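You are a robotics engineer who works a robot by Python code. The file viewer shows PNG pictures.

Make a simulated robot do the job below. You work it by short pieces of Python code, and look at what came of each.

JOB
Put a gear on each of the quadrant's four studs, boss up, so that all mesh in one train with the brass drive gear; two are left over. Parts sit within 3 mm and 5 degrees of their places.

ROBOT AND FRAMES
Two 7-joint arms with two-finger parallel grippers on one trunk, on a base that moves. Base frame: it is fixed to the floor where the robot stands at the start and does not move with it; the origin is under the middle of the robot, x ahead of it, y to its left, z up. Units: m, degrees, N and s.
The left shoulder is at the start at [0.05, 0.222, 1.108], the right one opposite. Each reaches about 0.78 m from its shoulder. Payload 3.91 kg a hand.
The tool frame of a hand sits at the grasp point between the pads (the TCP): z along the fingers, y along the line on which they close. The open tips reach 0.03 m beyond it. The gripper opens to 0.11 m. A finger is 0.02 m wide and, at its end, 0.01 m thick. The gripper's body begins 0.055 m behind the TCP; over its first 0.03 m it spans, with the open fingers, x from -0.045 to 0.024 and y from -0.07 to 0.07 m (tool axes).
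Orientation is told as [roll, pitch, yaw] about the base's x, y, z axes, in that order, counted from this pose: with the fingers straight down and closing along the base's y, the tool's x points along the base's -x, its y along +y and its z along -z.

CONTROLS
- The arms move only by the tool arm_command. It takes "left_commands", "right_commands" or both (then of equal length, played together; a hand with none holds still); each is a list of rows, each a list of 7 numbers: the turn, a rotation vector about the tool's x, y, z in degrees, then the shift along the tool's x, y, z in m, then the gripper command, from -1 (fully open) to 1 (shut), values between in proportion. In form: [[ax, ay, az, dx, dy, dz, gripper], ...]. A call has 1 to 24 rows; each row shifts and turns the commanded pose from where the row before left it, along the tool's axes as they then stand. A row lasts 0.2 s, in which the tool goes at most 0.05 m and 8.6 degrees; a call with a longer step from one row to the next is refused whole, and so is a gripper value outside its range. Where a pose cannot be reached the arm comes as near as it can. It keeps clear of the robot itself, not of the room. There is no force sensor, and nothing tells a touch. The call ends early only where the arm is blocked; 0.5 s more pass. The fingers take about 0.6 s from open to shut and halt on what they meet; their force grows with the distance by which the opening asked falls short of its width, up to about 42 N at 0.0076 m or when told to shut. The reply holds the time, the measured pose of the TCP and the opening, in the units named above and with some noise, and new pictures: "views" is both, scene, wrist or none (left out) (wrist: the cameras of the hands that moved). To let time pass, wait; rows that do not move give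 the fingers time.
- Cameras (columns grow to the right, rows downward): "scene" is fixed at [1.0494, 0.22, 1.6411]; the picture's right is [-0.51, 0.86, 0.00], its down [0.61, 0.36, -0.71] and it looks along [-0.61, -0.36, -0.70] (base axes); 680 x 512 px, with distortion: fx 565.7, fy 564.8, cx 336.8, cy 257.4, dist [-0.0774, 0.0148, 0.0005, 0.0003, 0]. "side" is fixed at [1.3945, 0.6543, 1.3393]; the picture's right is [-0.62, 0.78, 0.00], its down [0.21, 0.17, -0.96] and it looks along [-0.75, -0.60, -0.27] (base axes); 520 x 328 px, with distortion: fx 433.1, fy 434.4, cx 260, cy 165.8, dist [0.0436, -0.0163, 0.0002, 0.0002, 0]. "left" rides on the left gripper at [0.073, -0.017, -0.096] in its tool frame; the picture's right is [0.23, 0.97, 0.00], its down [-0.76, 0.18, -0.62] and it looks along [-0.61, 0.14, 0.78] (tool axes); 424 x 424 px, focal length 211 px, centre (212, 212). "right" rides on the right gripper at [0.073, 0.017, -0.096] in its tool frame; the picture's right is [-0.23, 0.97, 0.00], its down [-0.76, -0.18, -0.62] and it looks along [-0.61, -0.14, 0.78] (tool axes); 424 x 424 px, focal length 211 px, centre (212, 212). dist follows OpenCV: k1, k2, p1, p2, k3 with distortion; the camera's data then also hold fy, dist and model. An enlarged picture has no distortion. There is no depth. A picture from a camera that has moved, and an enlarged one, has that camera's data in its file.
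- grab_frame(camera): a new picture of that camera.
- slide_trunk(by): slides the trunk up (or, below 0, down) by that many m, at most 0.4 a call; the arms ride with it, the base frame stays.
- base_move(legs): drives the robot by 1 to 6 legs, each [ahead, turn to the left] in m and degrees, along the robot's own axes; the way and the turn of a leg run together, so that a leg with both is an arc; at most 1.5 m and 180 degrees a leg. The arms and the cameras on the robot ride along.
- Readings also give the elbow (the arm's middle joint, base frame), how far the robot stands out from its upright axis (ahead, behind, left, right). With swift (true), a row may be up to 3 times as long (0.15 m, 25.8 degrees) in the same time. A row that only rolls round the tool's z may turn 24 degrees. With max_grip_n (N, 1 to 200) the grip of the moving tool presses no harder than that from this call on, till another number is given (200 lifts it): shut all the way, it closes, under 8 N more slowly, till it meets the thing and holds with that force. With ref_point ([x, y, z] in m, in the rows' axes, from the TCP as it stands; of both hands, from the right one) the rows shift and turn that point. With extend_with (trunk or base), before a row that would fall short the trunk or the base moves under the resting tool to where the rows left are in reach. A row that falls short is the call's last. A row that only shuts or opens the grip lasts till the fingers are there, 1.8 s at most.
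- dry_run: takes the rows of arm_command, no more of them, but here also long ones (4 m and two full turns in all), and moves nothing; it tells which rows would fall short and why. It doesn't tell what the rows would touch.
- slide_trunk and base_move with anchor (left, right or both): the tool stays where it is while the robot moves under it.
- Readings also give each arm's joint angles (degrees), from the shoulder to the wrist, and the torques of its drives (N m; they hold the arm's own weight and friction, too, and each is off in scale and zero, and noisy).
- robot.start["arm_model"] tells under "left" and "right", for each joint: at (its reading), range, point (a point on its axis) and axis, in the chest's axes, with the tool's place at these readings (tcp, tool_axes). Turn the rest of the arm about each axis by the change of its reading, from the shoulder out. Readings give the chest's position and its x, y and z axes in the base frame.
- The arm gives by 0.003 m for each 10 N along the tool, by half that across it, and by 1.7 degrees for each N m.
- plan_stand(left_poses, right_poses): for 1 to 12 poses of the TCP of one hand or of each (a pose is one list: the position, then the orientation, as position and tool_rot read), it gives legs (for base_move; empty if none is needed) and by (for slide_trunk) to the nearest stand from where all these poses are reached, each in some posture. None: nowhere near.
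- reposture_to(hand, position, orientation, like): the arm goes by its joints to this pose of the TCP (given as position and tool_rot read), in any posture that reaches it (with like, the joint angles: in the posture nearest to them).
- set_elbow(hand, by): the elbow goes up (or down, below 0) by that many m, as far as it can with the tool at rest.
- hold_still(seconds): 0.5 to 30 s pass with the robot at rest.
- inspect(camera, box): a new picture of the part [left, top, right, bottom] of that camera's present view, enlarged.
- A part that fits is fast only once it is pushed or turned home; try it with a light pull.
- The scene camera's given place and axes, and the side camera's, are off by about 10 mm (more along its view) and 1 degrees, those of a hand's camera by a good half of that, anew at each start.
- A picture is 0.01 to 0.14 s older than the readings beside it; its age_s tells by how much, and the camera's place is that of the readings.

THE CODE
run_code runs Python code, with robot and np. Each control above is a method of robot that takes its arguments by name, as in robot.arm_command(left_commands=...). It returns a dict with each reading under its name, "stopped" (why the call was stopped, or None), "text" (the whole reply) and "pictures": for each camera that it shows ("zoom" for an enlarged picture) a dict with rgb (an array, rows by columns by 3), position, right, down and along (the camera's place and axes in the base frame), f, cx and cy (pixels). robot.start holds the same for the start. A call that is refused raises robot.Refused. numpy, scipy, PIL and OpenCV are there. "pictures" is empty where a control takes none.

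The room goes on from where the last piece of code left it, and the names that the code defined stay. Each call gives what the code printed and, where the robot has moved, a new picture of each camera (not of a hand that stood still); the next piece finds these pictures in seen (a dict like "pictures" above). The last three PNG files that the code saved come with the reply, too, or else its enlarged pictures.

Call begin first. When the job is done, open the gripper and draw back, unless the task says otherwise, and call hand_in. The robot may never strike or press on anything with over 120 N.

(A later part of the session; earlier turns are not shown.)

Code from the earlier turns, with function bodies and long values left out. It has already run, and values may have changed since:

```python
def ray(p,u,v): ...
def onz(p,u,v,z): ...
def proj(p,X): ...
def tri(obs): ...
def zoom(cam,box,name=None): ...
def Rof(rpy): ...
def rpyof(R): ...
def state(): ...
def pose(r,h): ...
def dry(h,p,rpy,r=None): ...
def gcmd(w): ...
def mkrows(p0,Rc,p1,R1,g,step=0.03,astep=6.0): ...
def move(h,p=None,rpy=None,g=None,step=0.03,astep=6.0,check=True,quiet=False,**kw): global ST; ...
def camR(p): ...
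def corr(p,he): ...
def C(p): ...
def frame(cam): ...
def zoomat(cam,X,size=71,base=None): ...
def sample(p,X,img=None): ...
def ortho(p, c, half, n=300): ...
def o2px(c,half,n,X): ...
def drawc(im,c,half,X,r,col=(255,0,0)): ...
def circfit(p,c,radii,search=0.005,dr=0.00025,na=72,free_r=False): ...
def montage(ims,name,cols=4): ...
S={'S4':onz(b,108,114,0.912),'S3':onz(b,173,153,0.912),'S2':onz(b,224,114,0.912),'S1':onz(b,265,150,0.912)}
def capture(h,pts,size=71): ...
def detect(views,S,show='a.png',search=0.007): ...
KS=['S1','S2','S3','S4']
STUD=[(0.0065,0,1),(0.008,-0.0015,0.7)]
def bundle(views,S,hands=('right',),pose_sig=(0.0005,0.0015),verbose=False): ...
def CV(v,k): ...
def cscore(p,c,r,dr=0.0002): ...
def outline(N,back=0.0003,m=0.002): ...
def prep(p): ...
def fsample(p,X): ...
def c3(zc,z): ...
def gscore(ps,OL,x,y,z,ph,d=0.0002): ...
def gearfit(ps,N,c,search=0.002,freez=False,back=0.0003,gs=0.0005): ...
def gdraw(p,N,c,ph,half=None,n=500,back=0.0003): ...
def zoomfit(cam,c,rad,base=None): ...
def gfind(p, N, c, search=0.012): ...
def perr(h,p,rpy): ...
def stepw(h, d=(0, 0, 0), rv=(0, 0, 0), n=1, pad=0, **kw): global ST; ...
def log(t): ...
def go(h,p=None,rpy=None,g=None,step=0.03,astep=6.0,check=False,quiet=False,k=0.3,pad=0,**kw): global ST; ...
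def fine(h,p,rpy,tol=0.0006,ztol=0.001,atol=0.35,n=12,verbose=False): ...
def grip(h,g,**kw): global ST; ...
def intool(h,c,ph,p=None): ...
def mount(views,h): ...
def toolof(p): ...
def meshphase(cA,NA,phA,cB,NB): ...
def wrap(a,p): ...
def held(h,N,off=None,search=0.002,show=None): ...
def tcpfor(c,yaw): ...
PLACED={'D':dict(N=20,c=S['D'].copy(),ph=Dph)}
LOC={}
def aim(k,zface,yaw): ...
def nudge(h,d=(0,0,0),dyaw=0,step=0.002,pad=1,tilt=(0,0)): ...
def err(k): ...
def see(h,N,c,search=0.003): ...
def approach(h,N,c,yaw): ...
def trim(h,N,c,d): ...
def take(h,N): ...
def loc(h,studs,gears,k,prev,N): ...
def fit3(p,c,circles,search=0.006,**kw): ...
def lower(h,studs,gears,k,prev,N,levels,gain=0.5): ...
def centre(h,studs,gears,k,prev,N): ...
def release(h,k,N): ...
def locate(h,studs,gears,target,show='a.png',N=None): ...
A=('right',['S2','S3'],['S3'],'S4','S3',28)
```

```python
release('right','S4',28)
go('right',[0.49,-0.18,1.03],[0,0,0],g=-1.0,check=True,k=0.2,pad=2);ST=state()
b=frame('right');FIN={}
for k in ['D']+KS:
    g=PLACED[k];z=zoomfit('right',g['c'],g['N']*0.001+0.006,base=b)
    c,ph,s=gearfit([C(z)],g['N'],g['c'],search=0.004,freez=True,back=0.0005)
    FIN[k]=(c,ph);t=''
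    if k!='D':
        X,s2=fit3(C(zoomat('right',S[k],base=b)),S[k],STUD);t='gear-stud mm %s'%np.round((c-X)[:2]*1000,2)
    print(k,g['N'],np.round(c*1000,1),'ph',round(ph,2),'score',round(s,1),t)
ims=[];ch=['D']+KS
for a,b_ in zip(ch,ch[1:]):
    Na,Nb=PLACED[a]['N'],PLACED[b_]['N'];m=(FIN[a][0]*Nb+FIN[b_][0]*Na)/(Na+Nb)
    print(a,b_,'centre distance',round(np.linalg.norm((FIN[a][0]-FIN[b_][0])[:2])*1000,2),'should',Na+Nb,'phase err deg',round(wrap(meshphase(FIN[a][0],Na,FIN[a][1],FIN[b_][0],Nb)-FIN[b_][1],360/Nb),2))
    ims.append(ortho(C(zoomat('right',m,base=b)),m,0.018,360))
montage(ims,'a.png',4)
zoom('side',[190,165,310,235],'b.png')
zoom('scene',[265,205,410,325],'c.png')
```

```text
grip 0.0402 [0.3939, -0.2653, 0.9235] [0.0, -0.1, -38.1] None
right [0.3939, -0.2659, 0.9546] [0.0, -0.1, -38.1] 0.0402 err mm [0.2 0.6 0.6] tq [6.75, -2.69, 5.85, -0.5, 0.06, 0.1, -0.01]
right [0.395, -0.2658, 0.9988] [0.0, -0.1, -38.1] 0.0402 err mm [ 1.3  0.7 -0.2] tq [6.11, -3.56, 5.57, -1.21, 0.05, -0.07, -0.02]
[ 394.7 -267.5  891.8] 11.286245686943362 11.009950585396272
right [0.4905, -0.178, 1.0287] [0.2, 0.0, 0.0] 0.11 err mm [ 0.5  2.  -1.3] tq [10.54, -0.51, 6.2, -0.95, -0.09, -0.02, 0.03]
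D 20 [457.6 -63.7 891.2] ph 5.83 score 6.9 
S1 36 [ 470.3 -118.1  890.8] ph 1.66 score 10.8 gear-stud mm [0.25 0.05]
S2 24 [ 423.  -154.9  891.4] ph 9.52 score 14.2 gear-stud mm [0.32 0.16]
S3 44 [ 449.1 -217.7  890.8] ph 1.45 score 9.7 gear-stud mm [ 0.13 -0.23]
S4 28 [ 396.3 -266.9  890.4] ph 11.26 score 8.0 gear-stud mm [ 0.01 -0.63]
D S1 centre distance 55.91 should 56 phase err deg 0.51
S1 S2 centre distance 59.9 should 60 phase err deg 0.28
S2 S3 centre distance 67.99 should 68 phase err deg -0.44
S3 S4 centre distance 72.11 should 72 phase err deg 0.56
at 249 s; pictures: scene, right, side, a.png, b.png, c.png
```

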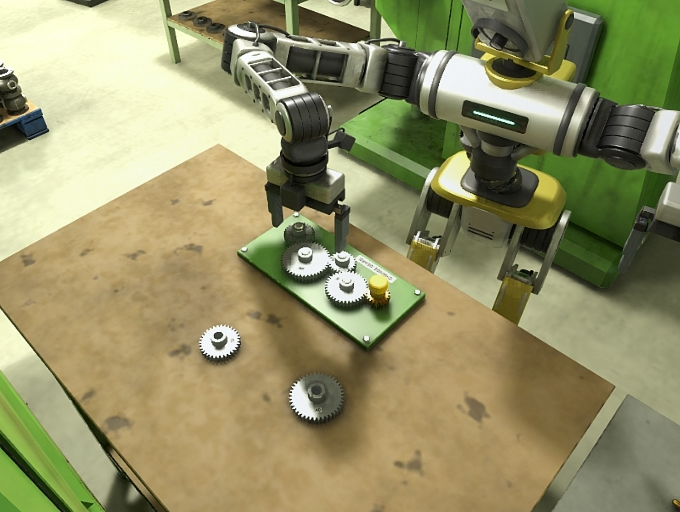

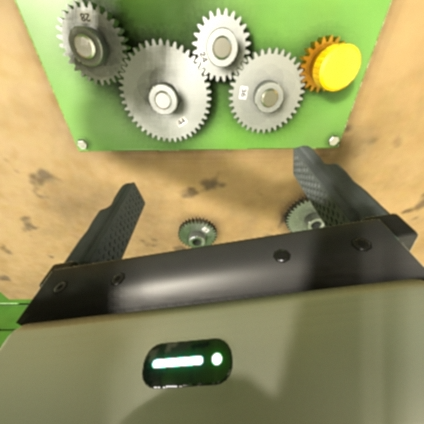

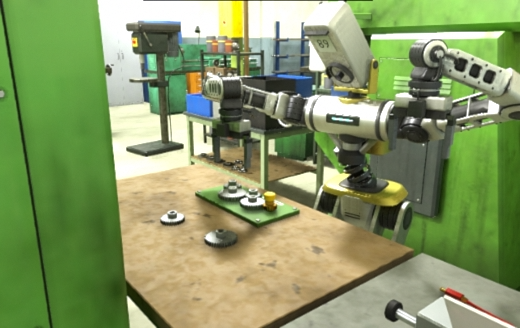

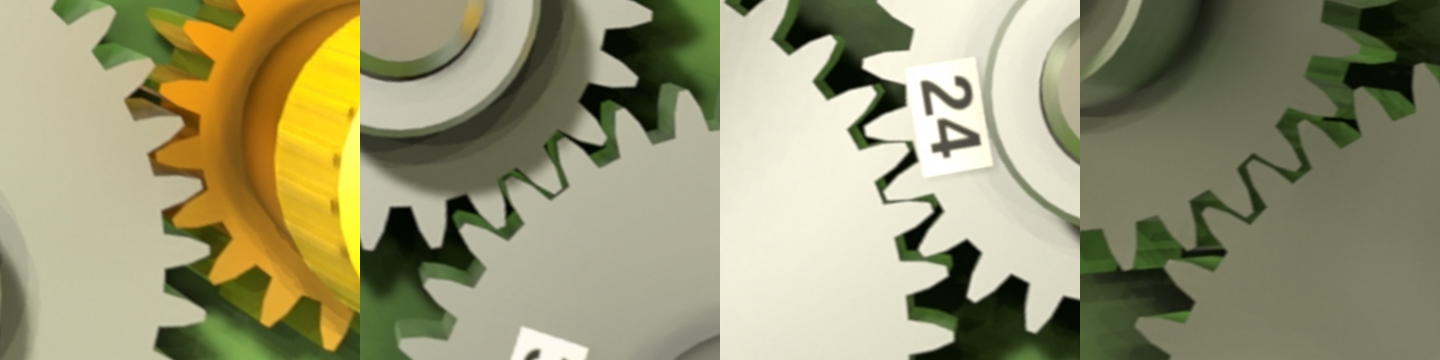

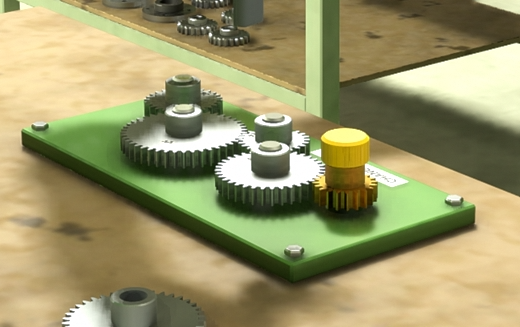

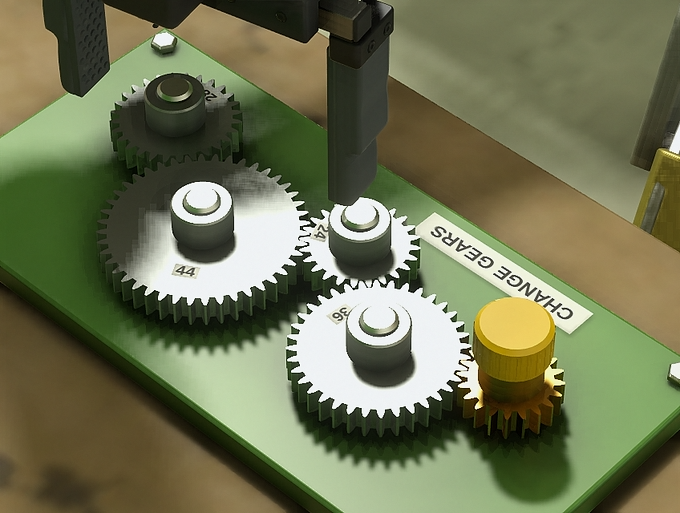

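```python
go('right',[0.36,-0.28,1.15],[0,0,0],check=True,k=0.2)
ST=robot.hold_still(seconds=2)
print(ST['text'])
zoom('scene',[120,195,450,440],'a.png')
```

```text
right [0.3592, -0.2776, 1.1521] [0.1, 0.0, -0.1] 0.11 err mm [-0.8  2.4  2.1] tq [5.66, -5.17, 4.65, -2.09, -0.02, 0.18, -0.05]
time: 252.7
left_position: [0.4172, 0.331, 1.1266]
left_tool_rot: [0.0, -0.2, -0.3]
left_grip_width: 0.1099
left_joint angles: [139.4, 65.5, -110.1, 103.3, 115.4, -109.9, 38.5]
left_joint torques: [8.85, -6.48, 5.22, -1.7, 0.1, -0.08, 0.0]
left_elbow: [0.1981, 0.4862, 1.2101]
right_position: [0.3596, -0.2777, 1.1519]
right_tool_rot: [0.1, 0.1, -0.2]
right_grip_width: 0.11
right_joint angles: [133.7, 64.3, -92.3, 113.5, -55.6, 115.1, -123.3]
right_joint torques: [6.07, -4.6, 4.68, -1.88, -0.01, 0.06, -0.02]
right_elbow: [0.2048, -0.4829, 1.2098]
trunk travel left (down, up): [-0.35, 0.133]
robot x, y, heading: [0.0496, -0.001, -0.2]
stands out: [0.415, 0.293, 0.552, 0.545]
chest position: [0.0505, -0.0007, 1.1079]
chest axes: [[1.0, -0.0014, 0.0], [0.0014, 1.0, 0.0], [0.0, 0.0, 1.0]]
at 253 s; pictures: scene, right, side, a.png
```

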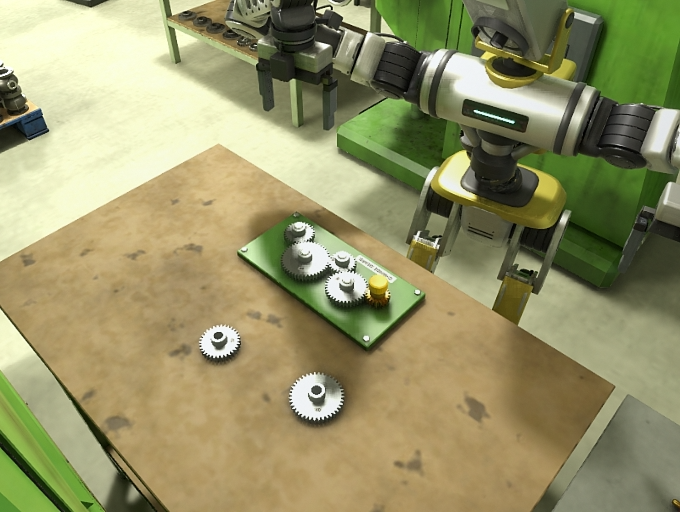

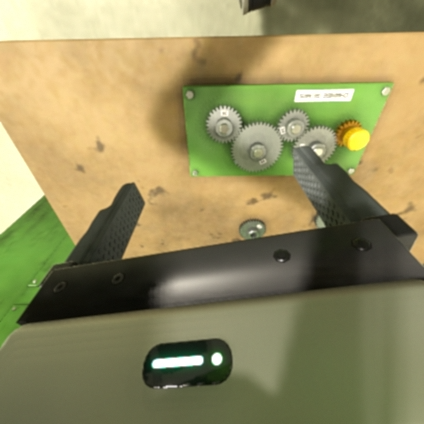

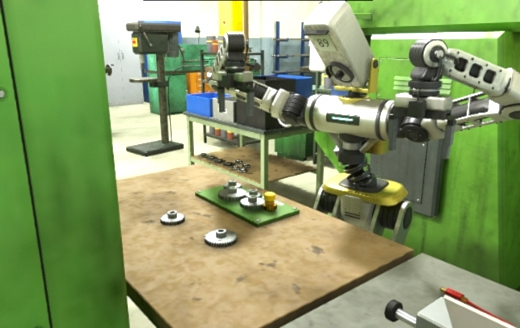

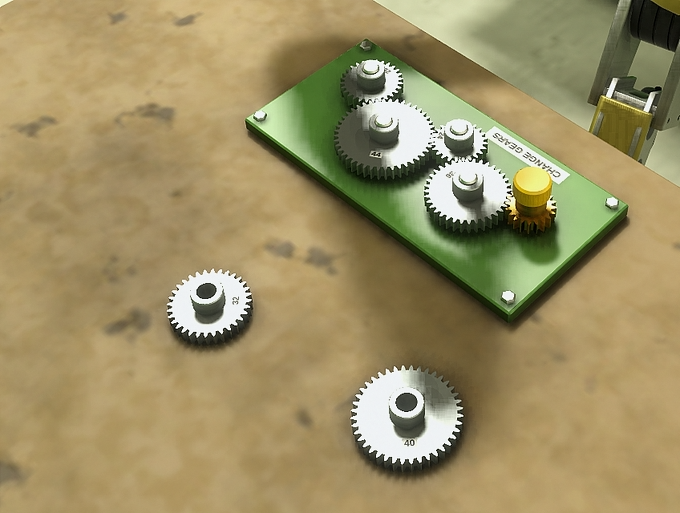

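Request:
hand_in()

```text
Handed in.
```

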